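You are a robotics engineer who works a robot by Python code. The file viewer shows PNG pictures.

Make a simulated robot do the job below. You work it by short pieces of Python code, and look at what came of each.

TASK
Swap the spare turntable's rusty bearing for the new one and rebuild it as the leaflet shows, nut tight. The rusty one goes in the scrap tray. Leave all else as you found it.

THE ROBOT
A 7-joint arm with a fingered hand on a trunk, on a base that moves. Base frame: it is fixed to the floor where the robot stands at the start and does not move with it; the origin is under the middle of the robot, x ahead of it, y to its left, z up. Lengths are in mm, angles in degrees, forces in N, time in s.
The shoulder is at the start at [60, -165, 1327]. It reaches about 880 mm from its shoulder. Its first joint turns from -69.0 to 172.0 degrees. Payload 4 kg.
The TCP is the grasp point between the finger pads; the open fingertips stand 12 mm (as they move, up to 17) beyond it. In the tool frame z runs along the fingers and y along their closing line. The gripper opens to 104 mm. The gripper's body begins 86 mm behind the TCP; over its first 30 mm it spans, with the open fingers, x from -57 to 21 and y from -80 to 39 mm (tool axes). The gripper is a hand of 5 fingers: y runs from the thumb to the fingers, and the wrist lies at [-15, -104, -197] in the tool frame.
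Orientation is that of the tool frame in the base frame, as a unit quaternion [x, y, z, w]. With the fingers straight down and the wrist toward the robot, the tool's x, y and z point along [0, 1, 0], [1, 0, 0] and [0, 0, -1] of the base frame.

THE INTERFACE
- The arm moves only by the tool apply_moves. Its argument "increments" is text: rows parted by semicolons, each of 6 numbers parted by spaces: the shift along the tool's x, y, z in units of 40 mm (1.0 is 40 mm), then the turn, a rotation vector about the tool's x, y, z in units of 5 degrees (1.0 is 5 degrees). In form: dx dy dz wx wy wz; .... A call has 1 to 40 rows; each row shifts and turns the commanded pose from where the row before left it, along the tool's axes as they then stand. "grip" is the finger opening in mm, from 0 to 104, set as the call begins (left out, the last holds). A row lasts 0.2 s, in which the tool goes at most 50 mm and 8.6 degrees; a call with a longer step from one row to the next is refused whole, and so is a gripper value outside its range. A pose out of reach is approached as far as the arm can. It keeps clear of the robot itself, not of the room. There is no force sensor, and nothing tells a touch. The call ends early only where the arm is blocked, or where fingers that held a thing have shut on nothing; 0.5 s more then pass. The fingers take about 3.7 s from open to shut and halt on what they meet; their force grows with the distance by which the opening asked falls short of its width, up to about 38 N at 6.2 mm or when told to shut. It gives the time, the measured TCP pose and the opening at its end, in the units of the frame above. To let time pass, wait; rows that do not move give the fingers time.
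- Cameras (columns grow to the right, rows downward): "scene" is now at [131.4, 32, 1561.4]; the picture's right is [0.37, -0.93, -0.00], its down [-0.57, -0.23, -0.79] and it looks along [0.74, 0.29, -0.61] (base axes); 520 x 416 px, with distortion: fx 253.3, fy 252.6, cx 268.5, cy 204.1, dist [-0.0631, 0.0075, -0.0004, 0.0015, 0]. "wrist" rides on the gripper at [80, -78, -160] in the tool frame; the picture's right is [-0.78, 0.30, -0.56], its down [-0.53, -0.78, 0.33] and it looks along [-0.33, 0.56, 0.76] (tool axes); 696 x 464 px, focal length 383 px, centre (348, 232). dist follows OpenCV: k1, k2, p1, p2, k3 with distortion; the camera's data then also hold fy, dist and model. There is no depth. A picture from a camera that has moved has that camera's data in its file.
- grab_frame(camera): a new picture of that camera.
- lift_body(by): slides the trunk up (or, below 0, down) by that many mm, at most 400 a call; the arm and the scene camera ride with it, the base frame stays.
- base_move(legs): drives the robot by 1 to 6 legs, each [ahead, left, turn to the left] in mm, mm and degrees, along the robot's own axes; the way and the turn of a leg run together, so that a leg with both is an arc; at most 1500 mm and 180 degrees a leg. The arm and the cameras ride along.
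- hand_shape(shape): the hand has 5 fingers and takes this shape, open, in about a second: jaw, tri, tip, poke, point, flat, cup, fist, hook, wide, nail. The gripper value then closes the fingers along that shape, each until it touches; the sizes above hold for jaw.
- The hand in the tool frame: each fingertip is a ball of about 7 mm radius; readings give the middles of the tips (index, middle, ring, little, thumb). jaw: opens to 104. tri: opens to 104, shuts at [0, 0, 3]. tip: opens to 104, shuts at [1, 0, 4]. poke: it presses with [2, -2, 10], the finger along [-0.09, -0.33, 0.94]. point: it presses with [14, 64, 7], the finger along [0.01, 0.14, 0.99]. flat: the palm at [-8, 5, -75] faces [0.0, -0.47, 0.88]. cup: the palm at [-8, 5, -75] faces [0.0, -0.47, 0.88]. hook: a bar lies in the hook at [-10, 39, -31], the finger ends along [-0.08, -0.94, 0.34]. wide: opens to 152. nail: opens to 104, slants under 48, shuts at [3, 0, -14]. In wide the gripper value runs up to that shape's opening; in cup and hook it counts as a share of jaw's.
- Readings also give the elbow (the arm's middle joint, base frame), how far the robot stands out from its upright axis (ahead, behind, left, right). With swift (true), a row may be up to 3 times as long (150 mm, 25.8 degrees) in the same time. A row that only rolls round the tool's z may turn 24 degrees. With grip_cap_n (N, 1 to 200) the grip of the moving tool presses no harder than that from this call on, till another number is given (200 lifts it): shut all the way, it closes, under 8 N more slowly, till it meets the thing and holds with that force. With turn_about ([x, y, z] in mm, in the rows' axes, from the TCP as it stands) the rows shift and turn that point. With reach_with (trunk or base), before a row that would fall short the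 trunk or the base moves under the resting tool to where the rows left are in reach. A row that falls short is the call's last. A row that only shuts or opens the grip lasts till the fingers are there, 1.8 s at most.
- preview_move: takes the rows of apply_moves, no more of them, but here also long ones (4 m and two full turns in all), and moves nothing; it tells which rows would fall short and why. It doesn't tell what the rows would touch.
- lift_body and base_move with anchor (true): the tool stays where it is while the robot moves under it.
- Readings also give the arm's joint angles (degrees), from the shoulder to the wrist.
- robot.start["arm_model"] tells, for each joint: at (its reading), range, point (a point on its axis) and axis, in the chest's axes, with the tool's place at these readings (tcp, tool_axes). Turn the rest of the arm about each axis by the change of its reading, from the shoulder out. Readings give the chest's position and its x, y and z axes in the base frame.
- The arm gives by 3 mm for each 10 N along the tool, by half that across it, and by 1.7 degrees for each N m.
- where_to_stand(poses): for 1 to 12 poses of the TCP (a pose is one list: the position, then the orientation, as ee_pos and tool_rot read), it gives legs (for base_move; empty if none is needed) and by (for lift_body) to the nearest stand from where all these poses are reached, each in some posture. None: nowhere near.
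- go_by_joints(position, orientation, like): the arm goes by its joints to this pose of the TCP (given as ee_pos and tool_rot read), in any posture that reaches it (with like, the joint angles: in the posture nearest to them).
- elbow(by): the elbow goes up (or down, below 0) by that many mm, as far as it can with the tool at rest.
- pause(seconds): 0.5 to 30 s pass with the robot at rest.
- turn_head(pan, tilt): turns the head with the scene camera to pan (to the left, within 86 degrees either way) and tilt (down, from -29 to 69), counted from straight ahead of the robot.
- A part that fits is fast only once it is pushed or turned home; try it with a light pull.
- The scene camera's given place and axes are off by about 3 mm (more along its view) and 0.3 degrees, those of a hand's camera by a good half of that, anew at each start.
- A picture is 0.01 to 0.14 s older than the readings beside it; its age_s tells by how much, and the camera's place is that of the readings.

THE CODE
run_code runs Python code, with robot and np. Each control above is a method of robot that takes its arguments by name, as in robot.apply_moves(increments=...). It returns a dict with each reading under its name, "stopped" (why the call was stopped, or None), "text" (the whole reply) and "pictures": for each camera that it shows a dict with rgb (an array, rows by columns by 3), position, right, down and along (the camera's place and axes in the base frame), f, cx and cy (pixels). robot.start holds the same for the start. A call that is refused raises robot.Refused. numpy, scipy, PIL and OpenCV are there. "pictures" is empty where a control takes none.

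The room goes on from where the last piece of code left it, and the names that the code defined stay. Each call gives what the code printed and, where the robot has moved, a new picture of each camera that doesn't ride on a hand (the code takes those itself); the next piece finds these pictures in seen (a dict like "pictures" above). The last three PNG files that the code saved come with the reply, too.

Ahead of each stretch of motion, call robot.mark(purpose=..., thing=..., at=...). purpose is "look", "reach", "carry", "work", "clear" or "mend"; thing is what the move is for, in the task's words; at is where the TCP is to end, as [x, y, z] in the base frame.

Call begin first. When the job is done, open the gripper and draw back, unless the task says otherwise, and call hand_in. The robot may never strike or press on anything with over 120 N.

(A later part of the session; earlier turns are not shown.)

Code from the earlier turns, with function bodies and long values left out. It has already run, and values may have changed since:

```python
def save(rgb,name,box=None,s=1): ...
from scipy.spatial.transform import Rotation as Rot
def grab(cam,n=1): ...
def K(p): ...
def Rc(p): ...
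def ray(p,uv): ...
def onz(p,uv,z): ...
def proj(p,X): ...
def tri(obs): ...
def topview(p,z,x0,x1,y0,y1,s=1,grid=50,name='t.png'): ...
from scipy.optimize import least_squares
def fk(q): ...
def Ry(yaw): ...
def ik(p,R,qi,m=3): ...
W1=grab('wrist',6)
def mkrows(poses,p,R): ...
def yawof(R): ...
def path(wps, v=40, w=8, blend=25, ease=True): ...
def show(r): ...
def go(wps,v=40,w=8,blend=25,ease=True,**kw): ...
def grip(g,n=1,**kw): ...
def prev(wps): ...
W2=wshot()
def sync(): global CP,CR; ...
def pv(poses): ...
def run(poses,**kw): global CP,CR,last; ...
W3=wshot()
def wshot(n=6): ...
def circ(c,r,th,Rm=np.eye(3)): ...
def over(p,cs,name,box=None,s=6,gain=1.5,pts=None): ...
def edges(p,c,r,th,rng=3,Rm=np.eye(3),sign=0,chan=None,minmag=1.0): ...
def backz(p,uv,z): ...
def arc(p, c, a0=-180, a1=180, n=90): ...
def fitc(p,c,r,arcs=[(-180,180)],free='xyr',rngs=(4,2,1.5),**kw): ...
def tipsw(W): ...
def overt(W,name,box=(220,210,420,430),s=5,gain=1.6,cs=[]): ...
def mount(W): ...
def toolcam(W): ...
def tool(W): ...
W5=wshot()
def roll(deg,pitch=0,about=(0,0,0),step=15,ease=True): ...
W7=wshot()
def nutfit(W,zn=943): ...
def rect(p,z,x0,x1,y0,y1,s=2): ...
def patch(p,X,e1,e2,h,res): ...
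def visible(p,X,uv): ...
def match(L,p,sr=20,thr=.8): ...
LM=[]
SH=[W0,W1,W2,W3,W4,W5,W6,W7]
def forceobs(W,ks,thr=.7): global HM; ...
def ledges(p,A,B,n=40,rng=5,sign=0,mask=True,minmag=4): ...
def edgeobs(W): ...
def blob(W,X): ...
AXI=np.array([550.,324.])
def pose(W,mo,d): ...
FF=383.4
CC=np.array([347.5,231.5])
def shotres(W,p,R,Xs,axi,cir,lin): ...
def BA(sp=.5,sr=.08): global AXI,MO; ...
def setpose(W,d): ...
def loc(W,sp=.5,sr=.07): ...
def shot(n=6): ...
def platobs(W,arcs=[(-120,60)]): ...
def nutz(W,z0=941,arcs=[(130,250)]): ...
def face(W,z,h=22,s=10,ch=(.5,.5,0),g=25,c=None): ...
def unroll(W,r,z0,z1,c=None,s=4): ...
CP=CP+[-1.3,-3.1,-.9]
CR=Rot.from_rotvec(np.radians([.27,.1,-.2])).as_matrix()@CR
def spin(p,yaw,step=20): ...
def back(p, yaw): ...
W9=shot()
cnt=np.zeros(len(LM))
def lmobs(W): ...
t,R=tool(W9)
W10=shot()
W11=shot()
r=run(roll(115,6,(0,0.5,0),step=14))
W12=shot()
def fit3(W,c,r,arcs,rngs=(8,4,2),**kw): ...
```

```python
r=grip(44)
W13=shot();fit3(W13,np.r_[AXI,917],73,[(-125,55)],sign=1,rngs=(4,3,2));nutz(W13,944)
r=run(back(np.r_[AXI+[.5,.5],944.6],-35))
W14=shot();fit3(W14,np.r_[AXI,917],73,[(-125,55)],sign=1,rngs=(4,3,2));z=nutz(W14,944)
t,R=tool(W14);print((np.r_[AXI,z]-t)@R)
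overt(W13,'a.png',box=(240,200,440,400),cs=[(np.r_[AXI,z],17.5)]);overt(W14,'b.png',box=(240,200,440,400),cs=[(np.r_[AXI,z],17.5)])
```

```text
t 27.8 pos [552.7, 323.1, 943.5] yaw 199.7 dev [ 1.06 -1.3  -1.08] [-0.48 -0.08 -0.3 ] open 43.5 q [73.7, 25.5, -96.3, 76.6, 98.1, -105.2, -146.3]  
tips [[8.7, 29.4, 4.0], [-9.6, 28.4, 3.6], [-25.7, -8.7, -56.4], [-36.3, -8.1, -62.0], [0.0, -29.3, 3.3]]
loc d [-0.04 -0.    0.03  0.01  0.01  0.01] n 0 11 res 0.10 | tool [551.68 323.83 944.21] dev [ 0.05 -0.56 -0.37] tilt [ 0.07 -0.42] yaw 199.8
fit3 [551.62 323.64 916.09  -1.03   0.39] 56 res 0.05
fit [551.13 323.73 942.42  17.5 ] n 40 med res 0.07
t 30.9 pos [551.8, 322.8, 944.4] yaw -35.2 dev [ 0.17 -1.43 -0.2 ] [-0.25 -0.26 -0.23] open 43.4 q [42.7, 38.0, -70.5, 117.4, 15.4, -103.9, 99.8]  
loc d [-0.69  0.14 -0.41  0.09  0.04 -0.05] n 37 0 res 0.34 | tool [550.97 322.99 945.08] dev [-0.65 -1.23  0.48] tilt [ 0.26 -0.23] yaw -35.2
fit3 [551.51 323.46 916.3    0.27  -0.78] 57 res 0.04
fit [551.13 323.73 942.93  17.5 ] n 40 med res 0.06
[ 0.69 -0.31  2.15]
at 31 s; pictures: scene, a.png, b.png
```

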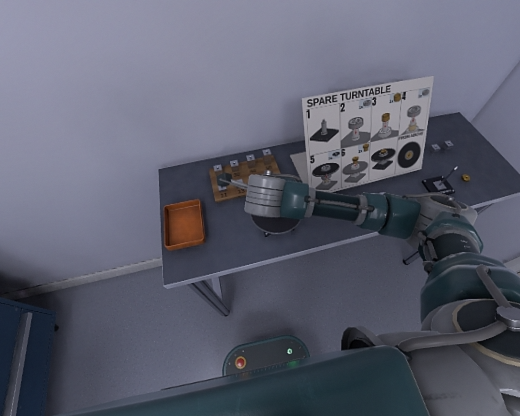

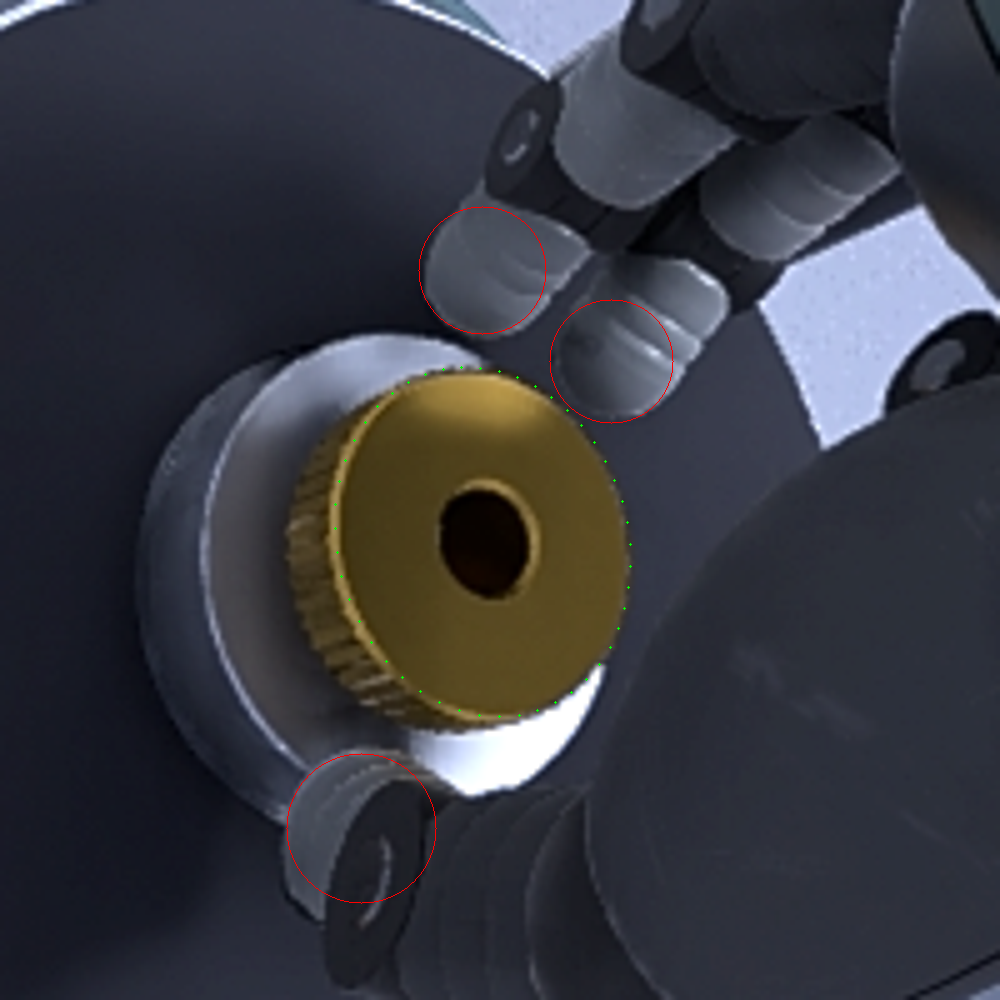

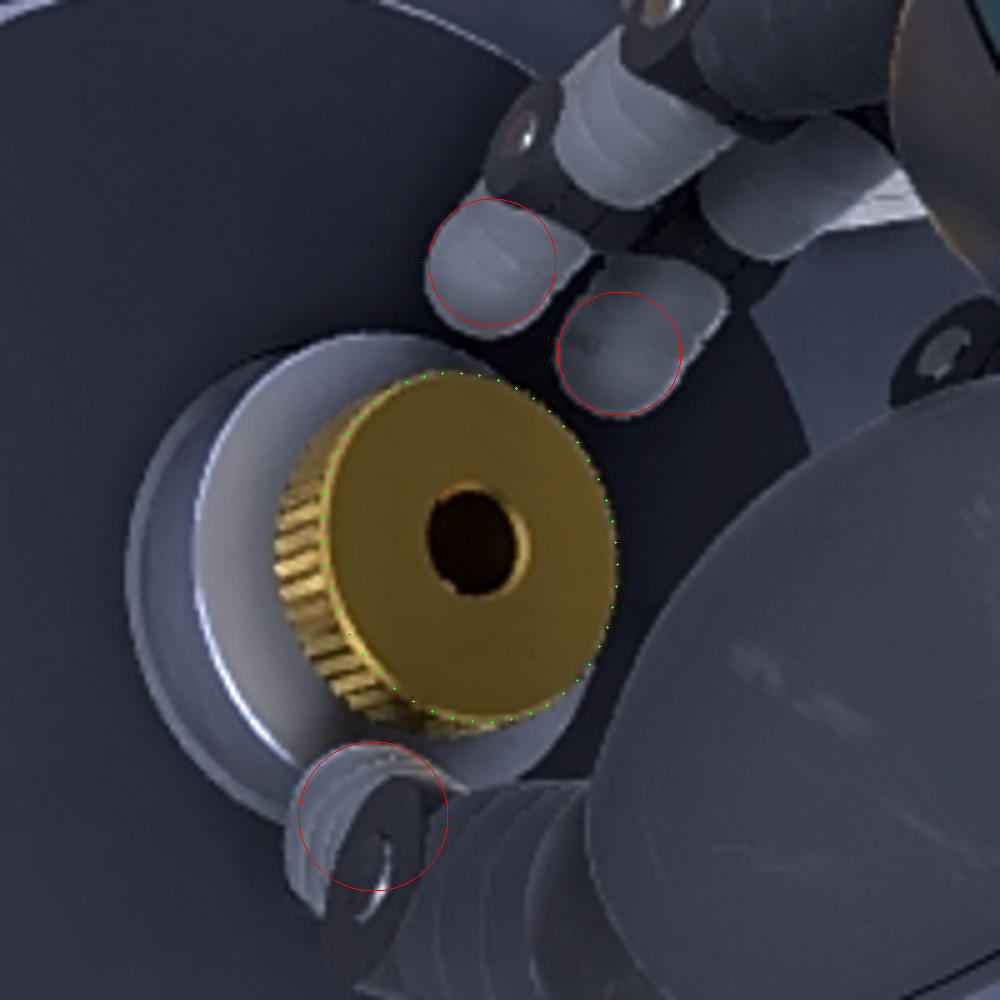

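```python
r=run([(CP+[0,0,-1.4],CR)],grip=20,grip_cap_n=12)
print(r['fingertips'])
ps=roll(235,2,(0,0.5,0),step=16);ps.append((ps[-1][0]+[0,0,2.0],ps[-1][1]))
r=run(ps);print(r['fingertips'])
W15=shot();fit3(W15,np.r_[AXI,917],73,[(-125,55)],sign=1,rngs=(4,3,2));z=nutz(W15,945,[(90,115),(190,250)])
t,R=tool(W15);print((np.r_[AXI,z]-t)@R)
overt(W15,'b.png',box=(240,200,440,400),cs=[(np.r_[AXI,z],17.5)])
```

```text
t 31.5 pos [551.8, 323.6, 943.3] yaw -35.0 dev [ 0.17 -0.63  0.1 ] [-0.46 -0.11  0.03] open 31.9 q [42.8, 37.8, -70.7, 117.1, 15.4, -103.9, 99.6]  
[[9.1, 22.9, 4.6], [-8.7, 23.1, 3.5], [-24.6, -7.1, -56.5], [-36.3, -8.1, -62.0], [0.0, -24.2, 3.1]]
t 35.3 pos [553.3, 321.5, 944.7] yaw 200.1 dev [ 0.79 -2.61 -1.81] [-0.23 -0.12  0.11] open 29.2 q [75.5, 25.6, -99.0, 77.0, 99.9, -103.6, -146.9]  
[[7.9, 21.7, 4.0], [-8.6, 21.1, 4.1], [-25.3, -3.6, -65.6], [-37.2, -5.7, -69.7], [-1.3, -23.3, 2.5]]
loc d [ 0.  0. -0.  0.  0.  0.] n 0 11 res 0.10 | tool [552.08 322.27 945.4 ] dev [-0.43 -1.84 -1.1 ] tilt [ 0.11 -0.08] yaw 200.2
fit3 [551.18 323.08 915.98  -0.67   0.4 ] 57 res 0.05
fit [551.13 323.73 943.54  17.5 ] n 28 med res 0.38
[-1.7   0.39  1.85]
at 35 s; pictures: scene, b.png
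```

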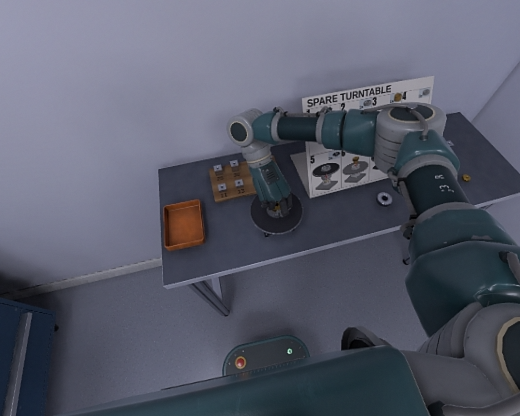

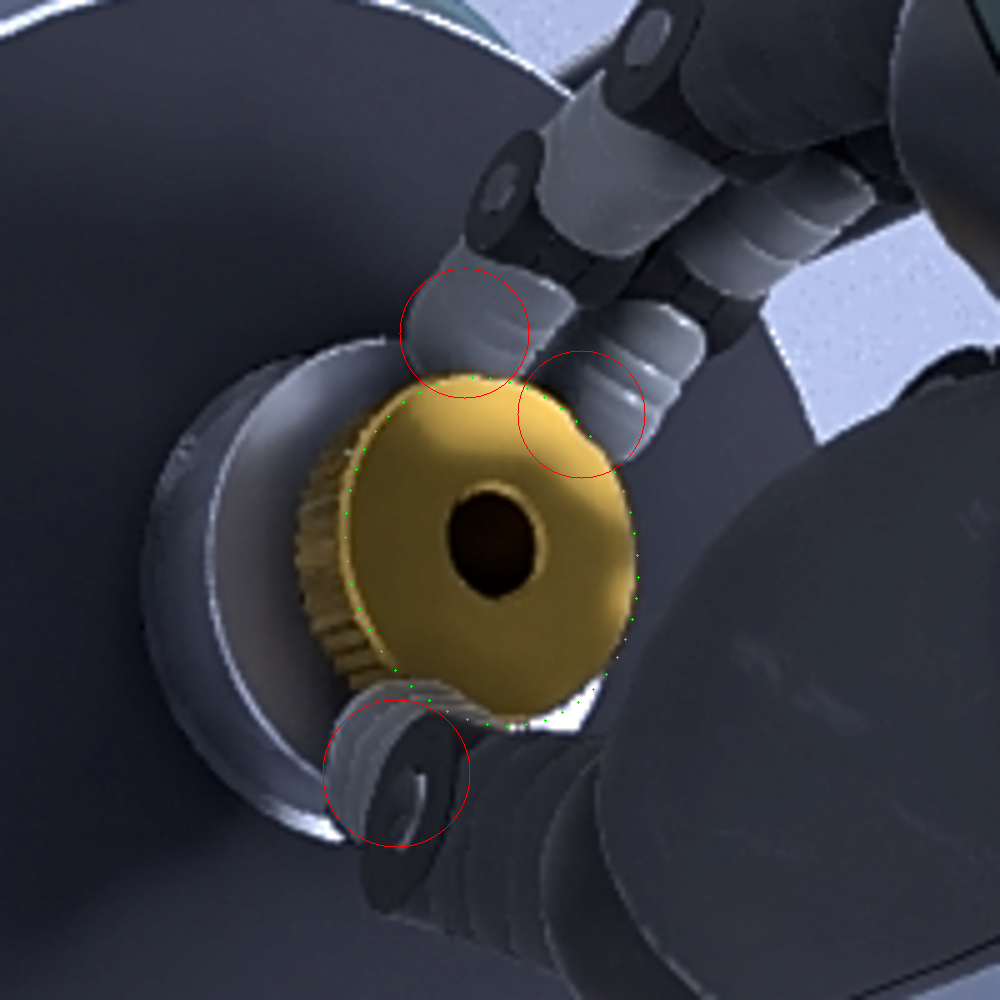

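```python
def unscrew(z):
    global Wa,Wb
    grip(42)
    run(back(np.r_[AXI+[.3,.8],z],-35))
    Wa=shot();z0=nutz(Wa,z);t,R=tool(Wa);print('nut in tool',(np.r_[AXI,z0]-t)@R)
    r=run([(CP+[0,0,np.clip(z0-.3-t[2],-2,2)],CR)],grip=20,grip_cap_n=12)
    ps=roll(235,1.6,(0,0.3,0),step=16);ps.append((ps[-1][0]+[0,0,2.0],ps[-1][1]))
    r=run(ps);print(r['fingertips'])
    Wb=shot();fit3(Wb,np.r_[AXI,917],73,[(-125,55)],sign=1,rngs=(4,3,2));z1=nutz(Wb,z+1.5,[(90,115),(190,250)])
    t,R=tool(Wb);print('nut in tool',(np.r_[AXI,z1]-t)@R)
    overt(Wb,'b.png',box=(240,200,440,400),cs=[(np.r_[AXI,z1],17.5)])
unscrew(943.8)
```

```text
t 36.8 pos [551.3, 322.9, 947.3] yaw 200.0 dev [-1.21 -1.21  0.79] [-0.23 -0.12 -0.05] open 41.8 q [75.5, 25.6, -98.9, 77.0, 100.0, -103.8, -146.8]  
tips [[9.0, 28.4, 4.4], [-7.7, 27.1, 3.9], [-24.5, -6.4, -56.8], [-36.4, -7.4, -64.2], [0.4, -28.9, 2.7]]
t 39.9 pos [551.1, 323.7, 944.2] yaw -35.1 dev [-0.33 -0.83  0.4 ] [ 0.06 -0.36 -0.13] open 42.0 q [46.6, 39.1, -75.4, 117.5, 18.0, -102.5, 103.5]  
loc d [-0.46  0.37  1.3   0.01  0.02 -0.06] n 35 0 res 0.39 | tool [550.29 323.26 943.84] dev [-1.14 -1.27  0.04] tilt [ 0.44 -0.02] yaw -35.1
fit [551.13 323.73 943.5   17.5 ] n 40 med res 0.07
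nut in tool [0.87 0.41 0.34]
t 41.0 pos [551.2, 323.7, 943.3] yaw -35.0 dev [-0.23 -0.83  0.14] [-0.25 -0.26  0.03] open 30.4 q [46.7, 38.9, -75.5, 117.2, 18.0, -102.5, 103.3]  
t 45.0 pos [552.2, 324.5, 944.9] yaw 200.2 dev [ 0.25  0.04 -1.31] [0.13 0.19 0.2 ] open 29.1 q [78.4, 24.9, -103.9, 76.7, 103.6, -100.8, -147.9]  
[[8.1, 21.2, 3.4], [-9.3, 20.7, 3.9], [-24.5, -4.2, -66.7], [-37.9, -5.9, -69.8], [-1.0, -22.8, 3.2]]
loc d [ 0.13  0.01 -0.11  0.02 -0.02  0.02] n 0 11 res 0.15 | tool [551.71 324.52 944.74] dev [-0.24  0.06 -1.47] tilt [-0.34  0.11] yaw 200.1
fit3 [551.22 324.24 915.81  -0.61   0.36] 57 res 0.05
fit [551.13 323.73 944.36  17.5 ] n 28 med res 0.36
nut in tool [0.54 0.82 0.38]
at 45 s; pictures: scene, b.png
```

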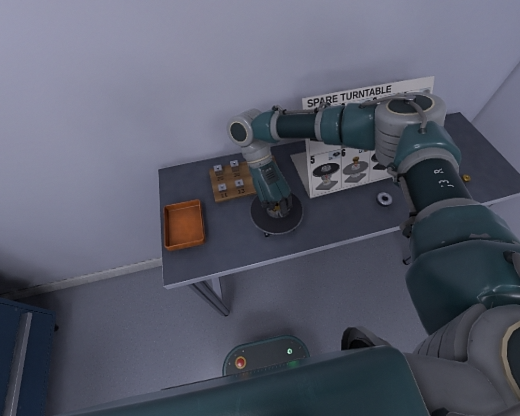

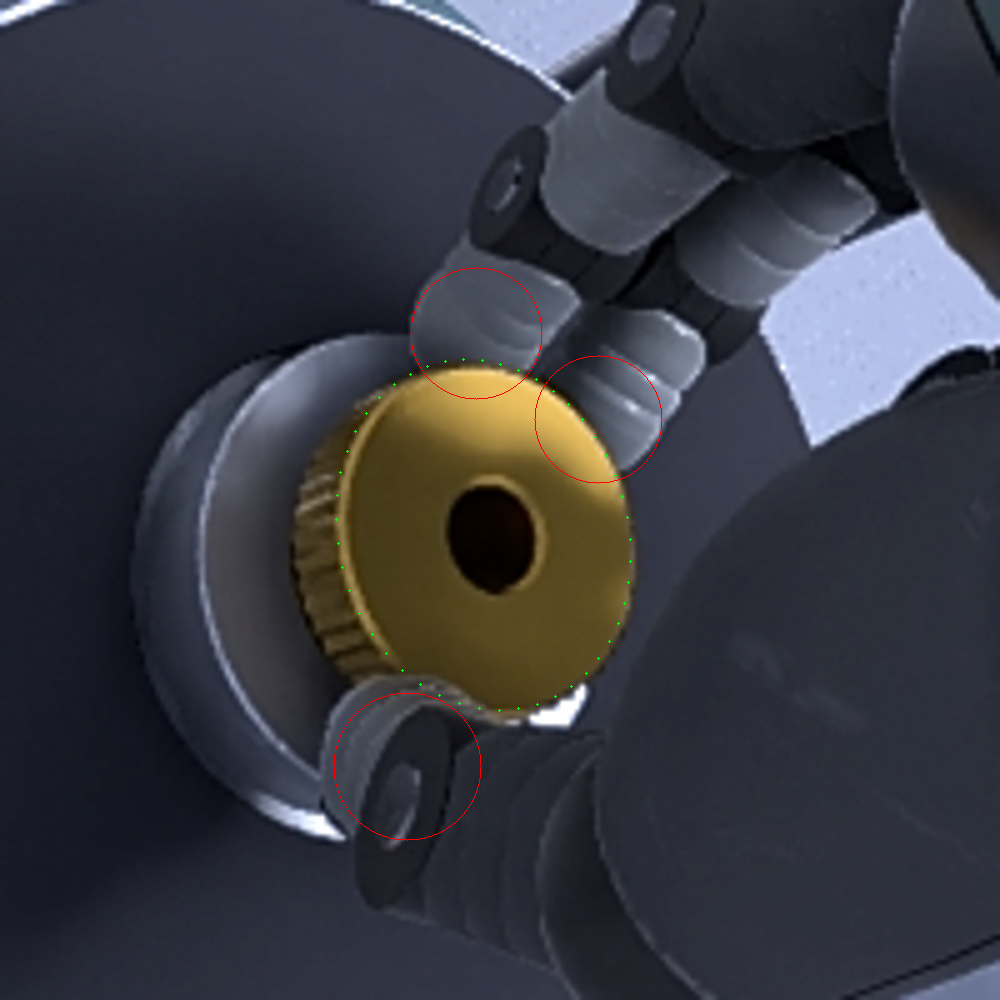

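```python
unscrew(944.3)
```

```text
t 46.5 pos [553.4, 322.7, 946.0] yaw 199.8 dev [ 1.45 -1.76 -0.21] [-0.23 -0.12 -0.21] open 40.4 q [78.5, 25.0, -103.9, 76.8, 103.4, -100.7, -147.5]  
tips [[9.0, 27.8, 3.7], [-9.2, 27.6, 4.3], [-24.7, -7.3, -57.1], [-37.1, -7.9, -63.1], [0.7, -28.8, 3.1]]
t 49.7 pos [550.4, 323.4, 944.8] yaw -35.1 dev [-1.03 -1.13  0.5 ] [ 0.06 -0.36 -0.08] open 40.7 q [52.5, 40.1, -81.9, 118.0, 21.8, -101.3, 108.1]  
loc d [ 0.    0.9   1.09  0.1   0.01 -0.09] n 36 0 res 0.29 | tool [549.37 323.5  945.37] dev [-2.06 -1.03  1.07] tilt [0.43 0.06] yaw -35.1
fit [551.13 323.73 944.59  17.5 ] n 40 med res 0.06
nut in tool [1.19 1.3  0.8 ]
t 50.4 pos [550.1, 321.9, 944.7] yaw -35.0 dev [-1.33 -2.63  1.48] [-0.1  -0.31  0.03] open 28.7 q [52.6, 40.1, -82.0, 117.8, 21.9, -101.3, 107.8]  
t 54.1 pos [551.9, 324.0, 945.5] yaw 200.2 dev [-0.05 -0.46 -0.76] [0.16 0.03 0.2 ] open 28.3 q [80.3, 24.6, -107.0, 76.8, 105.6, -99.0, -148.6]  
[[9.6, 21.7, 3.9], [-9.3, 21.2, 4.4], [-25.2, -4.2, -64.9], [-37.0, -5.6, -70.0], [-1.3, -22.9, 3.4]]
loc d [ 0.14  0.01 -0.11  0.02 -0.02  0.02] n 0 11 res 0.15 | tool [551.7  323.46 945.48] dev [-0.25 -0.99 -0.78] tilt [-0.13  0.13] yaw 200.4
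fit3 [551.6  323.21 916.26  -0.55   0.37] 57 res 0.05
fit [551.13 323.73 945.23  17.5 ] n 28 med res 0.06
nut in tool [-0.45  0.45  0.26]
at 54 s; pictures: scene, b.png
```

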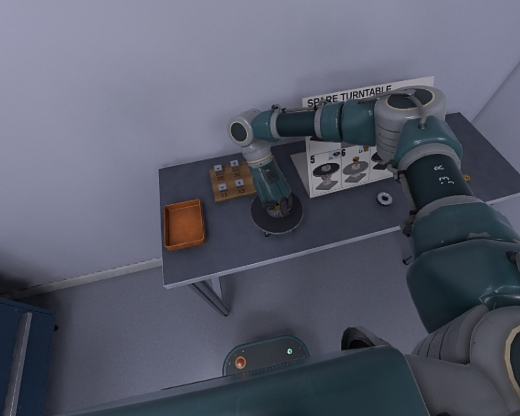

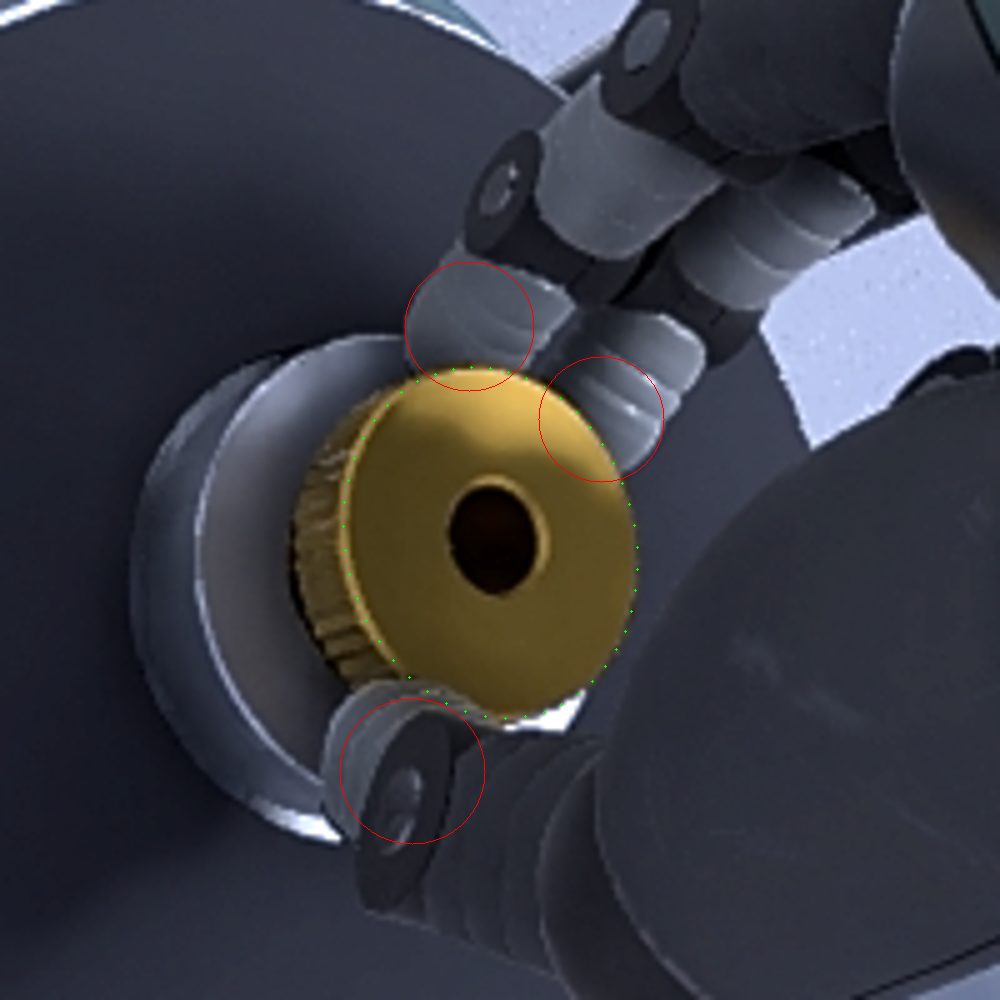

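```python
def unscrew(z):
    global Wa,Wb
    grip(42)
    run(back(np.r_[AXI+[.9,.9],z],-35))
    Wa=shot();z0=nutz(Wa,z);t,R=tool(Wa);print('nut in tool',(np.r_[AXI,z0]-t)@R)
    r=grip(20,grip_cap_n=12)
    ps=roll(235,1.6,(0,0,0),step=16);ps.append((ps[-1][0]+[0,0,2.5],ps[-1][1]))
    r=run(ps);print(r['fingertips'])
    Wb=shot();fit3(Wb,np.r_[AXI,917],73,[(-125,55)],sign=1,rngs=(4,3,2));z1=nutz(Wb,z+2,[(90,115),(190,250)])
    t,R=tool(Wb);print('nut in tool',(np.r_[AXI,z1]-t)@R)
    overt(Wb,'b.png',box=(240,200,440,400),s=3,cs=[(np.r_[AXI,z1],17.5)])
unscrew(944.7)
```

```text
t 55.6 pos [551.8, 323.7, 944.8] yaw 200.0 dev [-0.15 -0.76 -1.46] [ 0.    0.   -0.05] open 41.5 q [80.4, 24.7, -106.9, 77.0, 105.7, -99.1, -148.1]  
tips [[9.8, 28.2, 4.4], [-9.4, 27.9, 4.1], [-25.6, -7.2, -57.6], [-37.6, -8.2, -62.5], [0.2, -28.9, 3.9]]
t 58.9 pos [551.8, 322.5, 945.9] yaw -35.3 dev [-0.23 -2.13  1.2 ] [ 0.11 -0.46 -0.33] open 41.5 q [53.5, 40.2, -82.9, 117.6, 22.4, -100.8, 108.7]  
loc d [-0.93  0.78  0.21 -0.02  0.1  -0.02] n 37 0 res 0.37 | tool [551.84 323.03 946.06] dev [-0.19 -1.6   1.36] tilt [0.41 0.02] yaw -35.3
fit [551.13 323.73 945.63  17.5 ] n 40 med res 0.07
nut in tool [ 0.16 -0.99  0.43]
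t 60.0 pos [551.5, 323.1, 945.4] yaw -35.0 dev [-0.53 -1.53  0.7 ] [-0.1  -0.31  0.03] open 31.4 q [53.6, 40.0, -83.1, 117.4, 22.4, -100.8, 108.5]  
tips [[8.1, 20.4, 3.7], [-9.0, 20.2, 3.3], [-25.1, -7.6, -60.5], [-35.2, -7.8, -66.8], [-0.5, -23.0, 2.3]]
t 64.1 pos [552.6, 323.1, 946.6] yaw 200.0 dev [ 0.57 -1.53 -1.64] [-0.09  0.07  0.04] open 31.0 q [80.5, 24.6, -107.0, 77.1, 105.7, -99.0, -147.9]  
[[8.1, 20.4, 3.7], [-9.0, 21.5, 2.8], [-24.7, -3.8, -65.4], [-36.5, -4.8, -69.8], [-0.5, -23.1, 1.6]]
loc d [ 0.    0.   -0.    0.01  0.    0.01] n 0 11 res 0.12 | tool [551.97 322.48 947.26] dev [-0.05 -2.15 -0.98] tilt [ 0.02 -0.08] yaw 200.1
fit3 [551.36 322.37 916.45  -0.42   0.27] 57 res 0.05
fit [551.13 323.73 946.88  17.5 ] n 20 med res 0.35
nut in tool [-1.46  0.37  0.38]
at 64 s; pictures: scene, b.png
```

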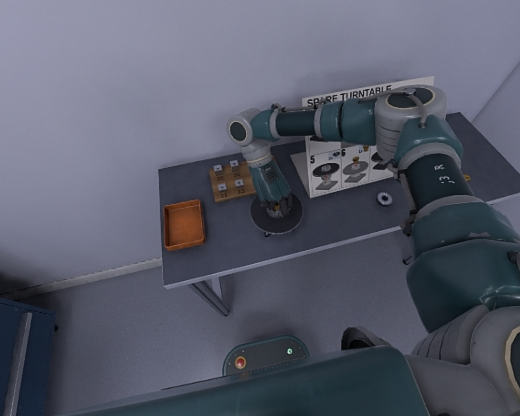

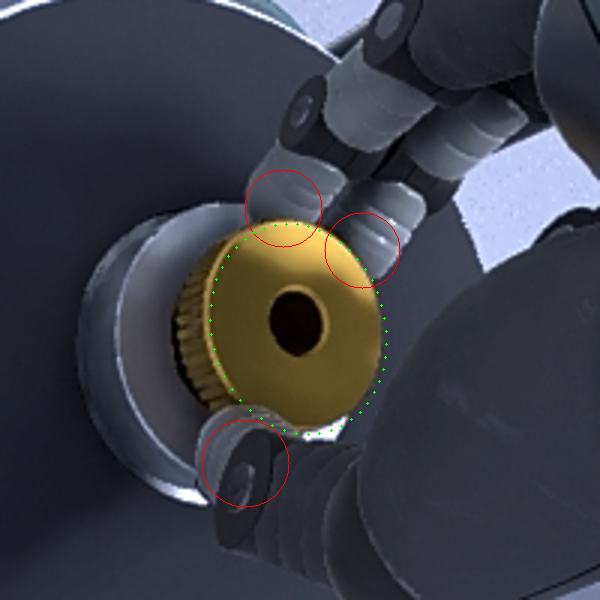

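```python
r=run([(CP+[0,0,3],CR)]);print(r['fingertips'])
Wc=shot();fit3(Wc,np.r_[AXI,917],73,[(-125,55)],sign=1,rngs=(4,3,2));z1=nutz(Wc,948,[(90,115),(190,250)])
t,R=tool(Wc);print('nut in tool',(np.r_[AXI,z1]-t)@R)
overt(Wc,'b.png',box=(240,200,440,400),s=3,cs=[(np.r_[AXI,z1],17.5)])
```

```text
t 64.8 pos [553.0, 323.1, 949.4] yaw 200.0 dev [ 0.97 -1.53 -1.84] [-0.07 -0.09 -0.05] open 31.1 q [80.8, 24.9, -106.9, 77.5, 105.7, -99.2, -147.7]  
[[8.1, 20.4, 3.7], [-9.0, 21.5, 2.8], [-24.7, -3.8, -65.4], [-36.5, -4.8, -69.8], [-0.5, -23.1, 1.6]]
loc d [-0.05 -0.    0.04  0.02  0.01  0.02] n 0 11 res 0.09 | tool [552.06 322.24 949.18] dev [ 0.03 -2.38 -2.06] tilt [ 0.12 -0.12] yaw 200.1
fit3 [551.19 322.59 915.64  -0.48   0.37] 58 res 0.05
fit [551.13 323.73 945.65  17.5 ] n 24 med res 0.52
nut in tool [-1.72  0.37  3.53]
at 65 s; pictures: scene, b.png
```

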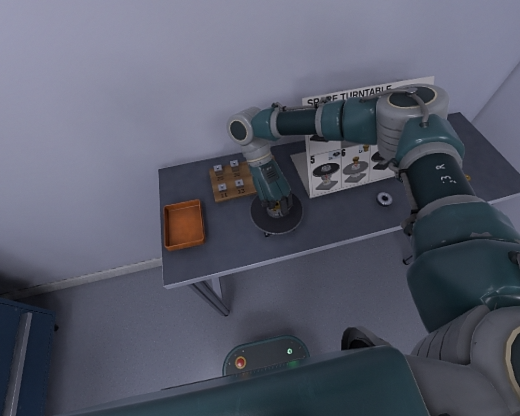

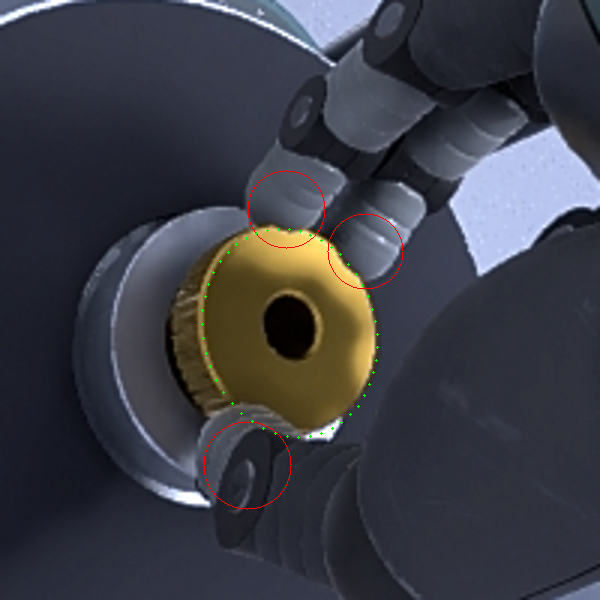

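```python
def unscrew(z):
    global Wa,Wb
    grip(42)
    run(back(np.r_[AXI+[.6,1.2],z],-35))
    Wa=shot();z0=nutz(Wa,z);t,R=tool(Wa);print('nut in tool',(np.r_[AXI,z0]-t)@R)
    r=grip(20,grip_cap_n=14)
    ps=roll(235,2.5,(0,0,0),step=16);ps.append((ps[-1][0]+[0,0,4],ps[-1][1]))
    r=run(ps);print(r['fingertips'])
    Wb=shot();fit3(Wb,np.r_[AXI,917],73,[(-125,55)],sign=1,rngs=(4,3,2));z1=nutz(Wb,z+3,[(90,115),(190,250)])
    t,R=tool(Wb);print('nut in tool',(np.r_[AXI,z1]-t)@R)
    overt(Wb,'b.png',box=(240,200,440,400),s=3,cs=[(np.r_[AXI,z1],17.5)])
unscrew(945.3)
```

```text
t 66.3 pos [551.6, 322.6, 953.1] yaw 200.2 dev [-0.43 -2.03  1.86] [ 0.03 -0.16  0.2 ] open 42.0 q [81.0, 24.9, -106.7, 77.7, 105.9, -99.4, -147.6]  
tips [[9.7, 27.2, 4.0], [-8.4, 28.6, 3.9], [-25.1, -5.1, -57.0], [-36.5, -8.0, -62.8], [0.1, -29.3, 3.3]]
t 69.6 pos [551.1, 321.7, 946.6] yaw -35.2 dev [-0.63 -3.23  1.3 ] [-0.1  -0.31 -0.23] open 42.5 q [54.2, 40.3, -83.5, 117.8, 22.9, -100.8, 109.0]  
loc d [ 0.54  0.8  -0.01  0.09  0.05 -0.14] n 37 0 res 0.35 | tool [551.3  322.53 947.08] dev [-0.42 -2.4   1.78] tilt [0.41 0.  ] yaw -35.2
fit [551.13 323.73 946.66  17.5 ] n 40 med res 0.06
nut in tool [ 0.88 -0.84  0.42]
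t 70.9 pos [552.1, 324.5, 947.2] yaw -34.8 dev [ 0.37 -0.43  1.9 ] [-0.15 -0.21  0.18] open 31.0 q [54.3, 40.2, -83.6, 117.7, 23.0, -100.8, 108.7]  
tips [[8.0, 21.2, 4.5], [-9.4, 20.9, 2.6], [-24.1, -7.5, -62.8], [-36.5, -8.5, -67.7], [-0.1, -22.6, 3.5]]
t 74.9 pos [552.7, 323.4, 951.8] yaw 200.1 dev [ 0.97 -1.53  0.87] [0.   0.   0.11] open 30.6 q [81.4, 24.6, -107.6, 77.6, 106.5, -99.0, -148.0]  
[[9.5, 21.4, 4.3], [-8.9, 22.6, 3.0], [-24.9, -4.2, -66.5], [-37.2, -5.1, -69.5], [0.0, -21.7, 3.1]]
loc d [-0.47 -0.02  0.37 -0.02  0.07 -0.03] n 0 11 res 0.25 | tool [551.09 323.99 951.37] dev [-0.63 -0.94  0.44] tilt [-0.02  0.02] yaw 200.4
fit3 [551.51 323.18 915.91  -0.41   0.35] 57 res 0.05
fit [551.13 323.73 952.38  17.5 ] n 26 med res 0.34
nut in tool [ 0.25  0.06 -1.01]
at 75 s; pictures: scene, b.png
```

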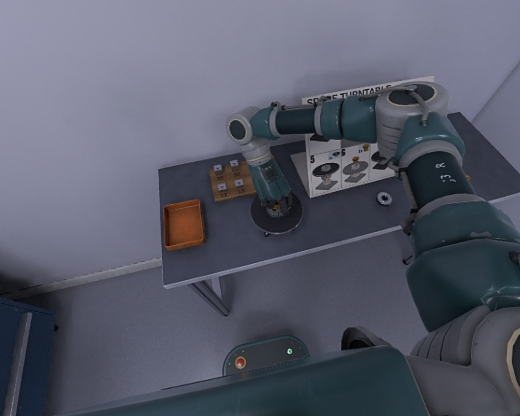

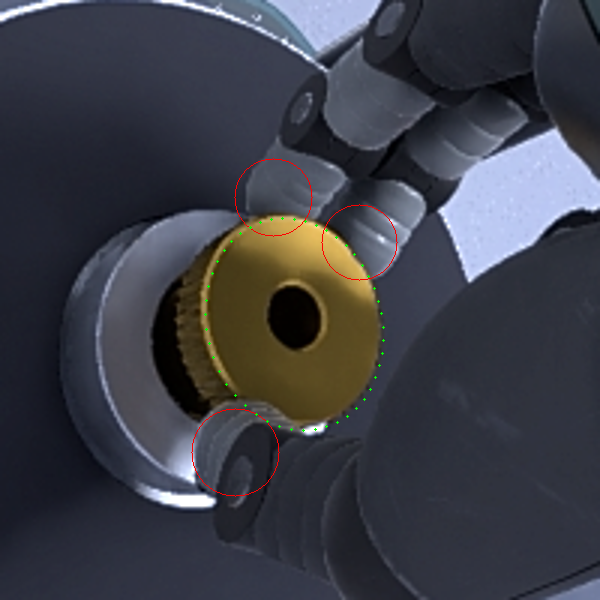

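```python
PN=np.array([495,485.])
robot.mark(purpose='carry',thing='nut',at=[495,485,890])
r=go([(CP+[0,0,42],None)],v=12)
W16=shot();save(W16['rgb'],'w.png',box=(200,200,440,420),s=4)
```

```text
t 76.2 pos [553.4, 325.2, 991.6] yaw 200.2 dev [ 1.67  0.27 -1.33] [ 0.03 -0.16  0.2 ] open 29.9 q [85.8, 26.0, -106.9, 80.9, 109.6, -101.6, -146.1]  
loc d [ 0.03  0.   -0.02  0.   -0.    0.  ] n 0 14 res 0.07 | tool [552.53 324.63 991.96] dev [ 0.8  -0.3  -0.97] tilt [-0.01  0.01] yaw 200.2
at 76 s; pictures: scene, w.png
```

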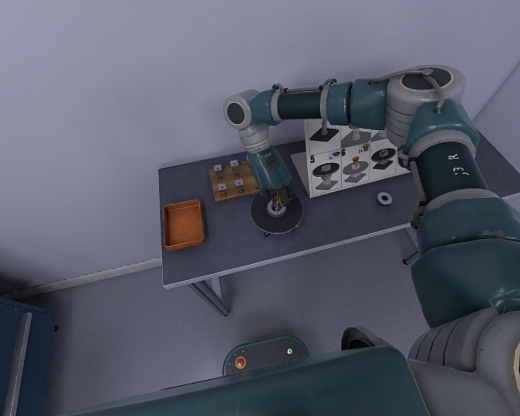

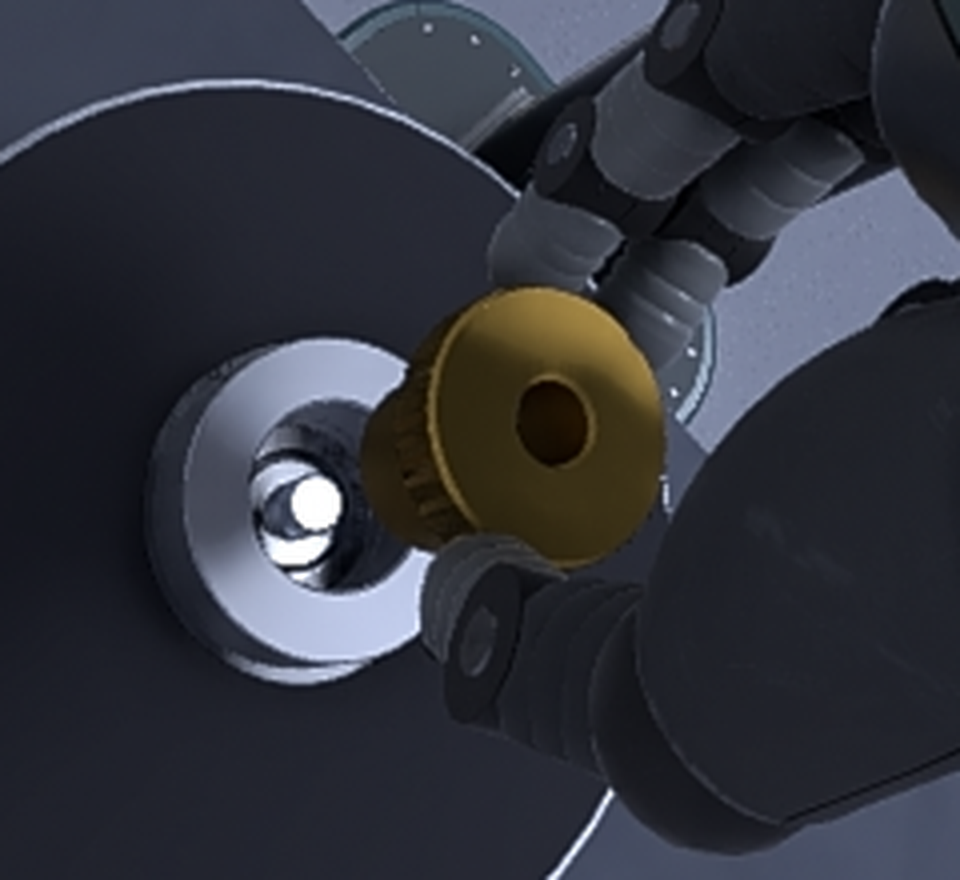

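```python
def held(W,z0,r,arcs,**kw):
    t,R=tool(W);c,Rm,E=fit3(W,t+R@[0,0,z0],r,arcs,**kw);print('  in tool',(c-t)@R,'axis tilt (base)',np.degrees(Rm[:2,2]));return c,Rm,E
c,Rm,E=held(W16,0,17.5,[(-120,-70),(-230,-130)],chan=(1,0,-1),sign=-1,rngs=(4,3,2))
r=go([((505,470,985),70),(np.r_[PN,915],50)],v=40,w=8.4,blend=40)
W17=shot();save(W17['rgb'],'w.png',s=2)
c,Rm,E=held(W17,0,17.5,[(-120,-70),(-230,-130)],chan=(1,0,-1),sign=-1,rngs=(4,3,2))
t,R=tool(W17);c,rr,E=fitc(W17,t,17.5,[(-120,-90),(-230,-130)],chan=(1,0,-1),sign=-1)
cb,rb,E2=fitc(W17,c-[0,0,35],12,[(-60,40)],chan=(1,0,-1),sign=-1,free='zr',rngs=(6,3,2))
over(W17,[(c,rr),(cb,rb)],'a.png',pts=np.r_[E,E2])
S=grab('scene',6);u=proj(S,t)[0].astype(int);save(S['rgb'],'b.png',(u[0]-40,u[1]-30,u[0]+40,u[1]+30),10)
```

```text
fit3 [ 560.76  320.68 1001.87   -4.46    8.67] 49 res 0.03
  in tool [ 6.54 -6.36 -9.91] axis tilt (base) [8.63 4.44]
t 80.4 pos [496.2, 483.3, 912.8] yaw 49.9 dev [ 1.2 -1.7 -2.2] [-0.33 -0.24 -0.13] open 29.5 q [67.8, 34.6, -105.8, 115.7, 29.7, -47.8, 53.2]  
loc d [-0.73 -0.04 -0.15 -0.01  0.06  0.02] n 0 11 res 0.08 | tool [495.2  483.4  914.93] dev [ 0.2  -1.6  -0.07] tilt [ 0.14 -0.43] yaw 49.9
fit3 [491.   484.11 918.4    1.06  -5.98] 49 res 0.05
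  in tool [ 3.64 -2.17 -3.48] axis tilt (base) [-5.97 -1.06]
fit [495.02 484.45 914.93  17.52] n 43 med res 0.06
fit [495.02 484.45 885.17  12.04] n 33 med res 0.06
a.png box (237, 220, 437, 390) s 6
at 80 s; pictures: scene, w.png, a.png, b.png
```

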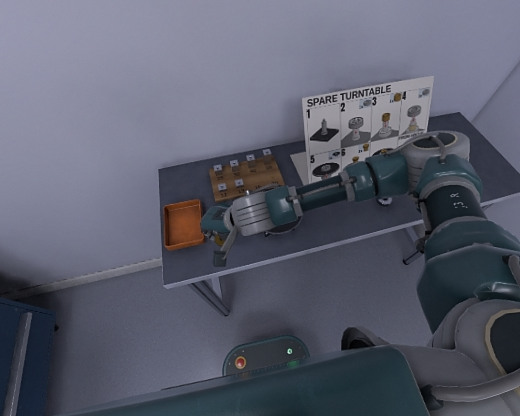

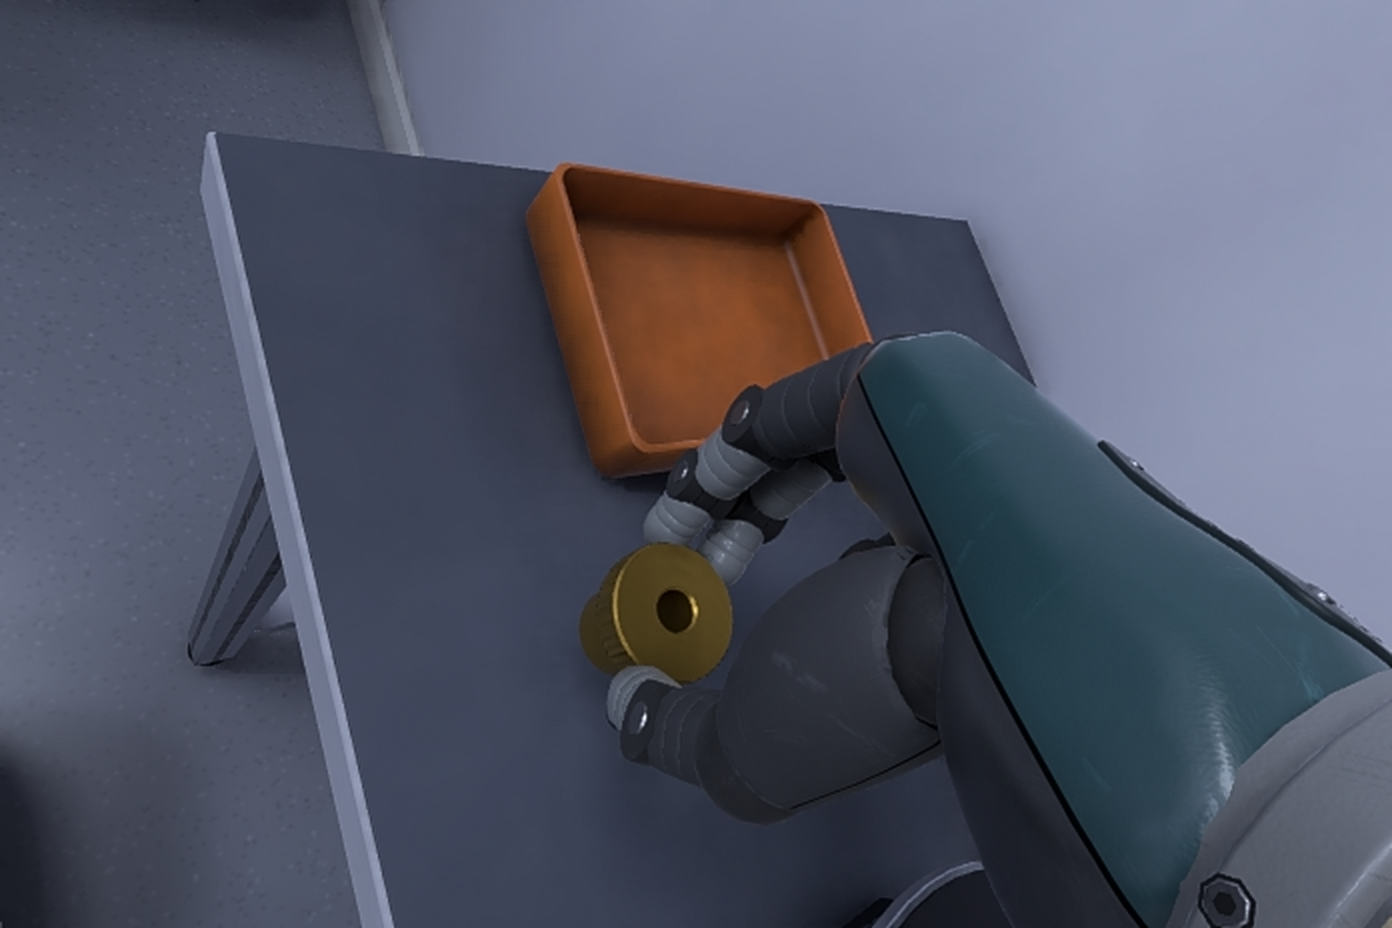

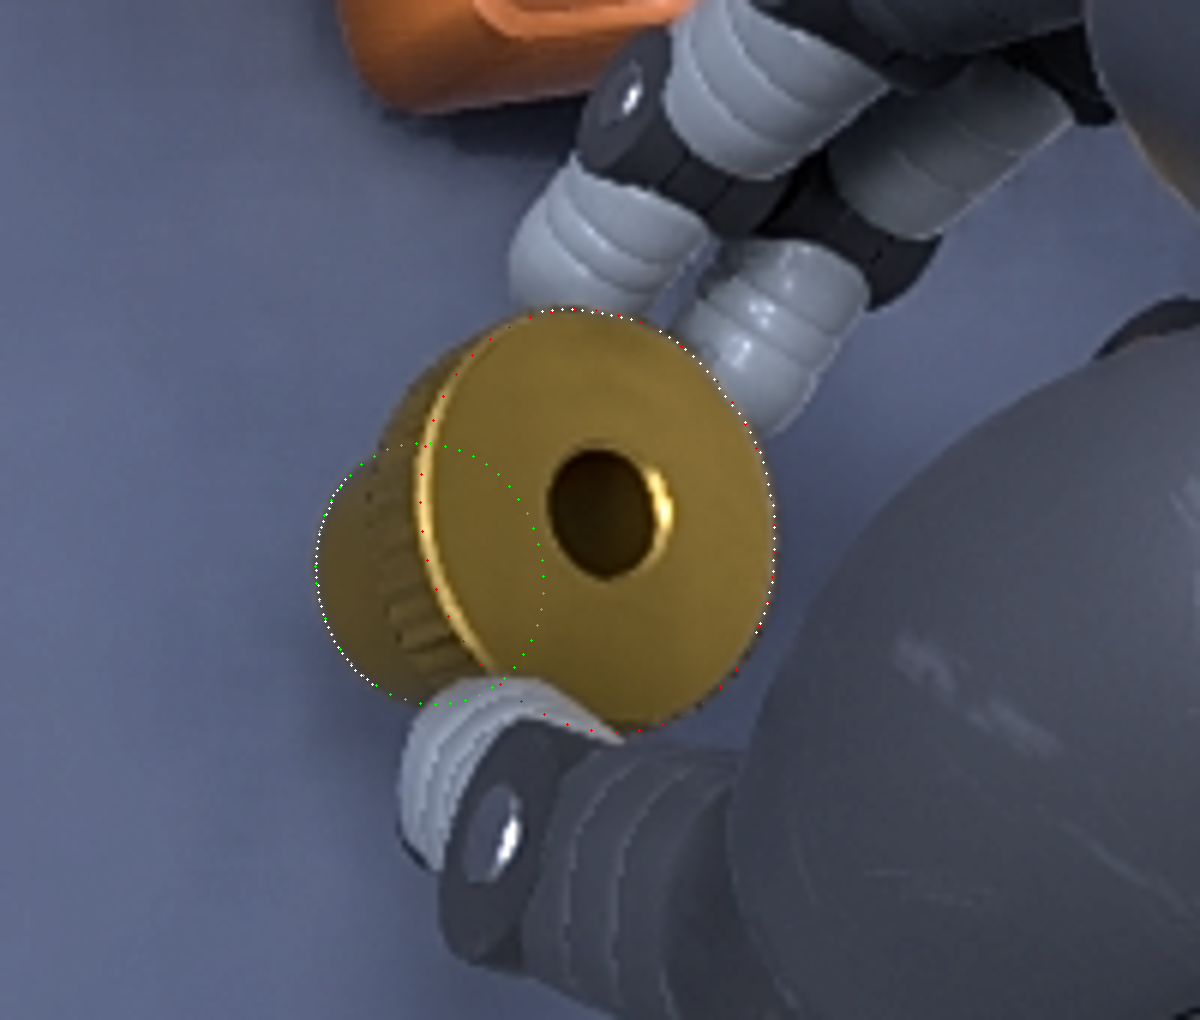

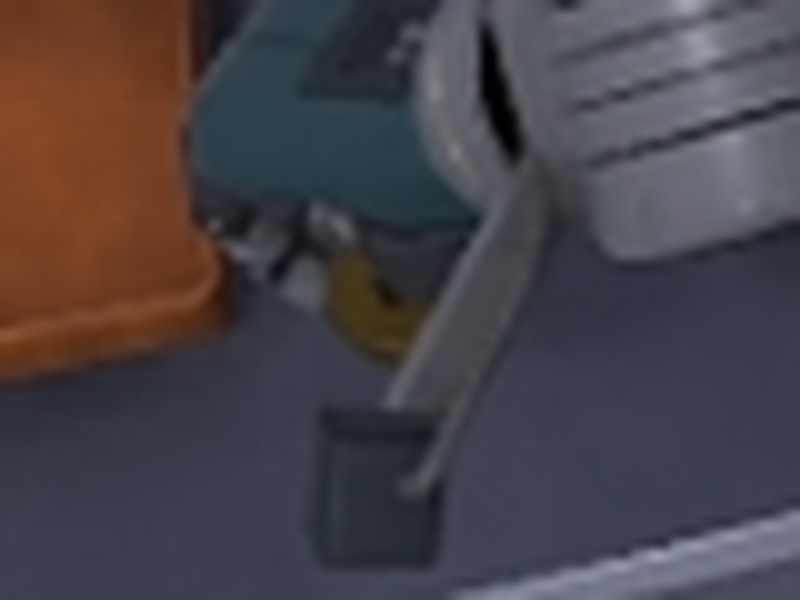

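```python
print(tri([(W17,(106,65.5)),(W2,(106,246)),(W1,(288,215.5))]),tri([(W17,(483.5,110)),(W7,(492.5,125.5))]))
def lower(p,v=10,fin=(3,1.5)):
    p=np.array(p,float);d=np.linalg.norm(p-CP);u=(p-CP)/d;rest=d-sum(fin)
    if rest<=0: s=np.linspace(0,d,int(np.ceil(d/2))+1)[1:]
    else: s=np.r_[np.linspace(0,rest,int(np.ceil(rest/v))+1)[1:],rest+np.cumsum(fin)]
    return [(CP+u*x,CR) for x in s]
r=run(lower(np.r_[PN,879.5]))
W18=shot()
for W in (W17,W18):
    t,R=tool(W);c,rr,E=fitc(W,t,17.5,[(-120,-90),(-230,-130)],chan=(1,0,-1),sign=-1);print((c-t)@R)
    cb,rb,E2=fitc(W,c-[0,0,30],12,[(-60,40)],chan=(1,0,-1),sign=-1,free='xy');print((cb-t)@R)
over(W18,[(c,rr),(cb,rb)],'a.png',s=4)
```

```text
(array([421.55, 661.56, 847.57]), [0.2, 0.4, 0.2]) (array([834.17, 678.1 , 850.69]), [0.6, 0.6])
t 82.0 pos [494.5, 481.9, 879.2] yaw 50.1 dev [-0.5 -3.1 -0.3] [-0.48 -0.31  0.12] open 30.5 q [63.4, 33.8, -106.1, 111.5, 25.5, -45.1, 53.2]  
loc d [-0.25 -0.01 -0.06  0.01  0.02 -0.03] n 0 11 res 0.11 | tool [494.7  482.15 879.83] dev [-0.3  -2.85  0.33] tilt [ 0.3  -0.43] yaw 50.1
fit [495.02 484.45 914.93  17.52] n 43 med res 0.06
[ 0.81  0.7  -0.01]
fit [495.09 484.35 884.93  12.  ] n 33 med res 0.06
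[ 0.9   0.79 29.99]
fit [494.89 483.37 879.83  17.42] n 43 med res 0.07
[ 0.64  1.05 -0.01]
fit [494.5  483.67 849.83  12.  ] n 33 med res 0.06
[ 1.39  1.1  29.99]
a.png box (237, 219, 437, 389) s 4
at 82 s; pictures: scene, a.png
```

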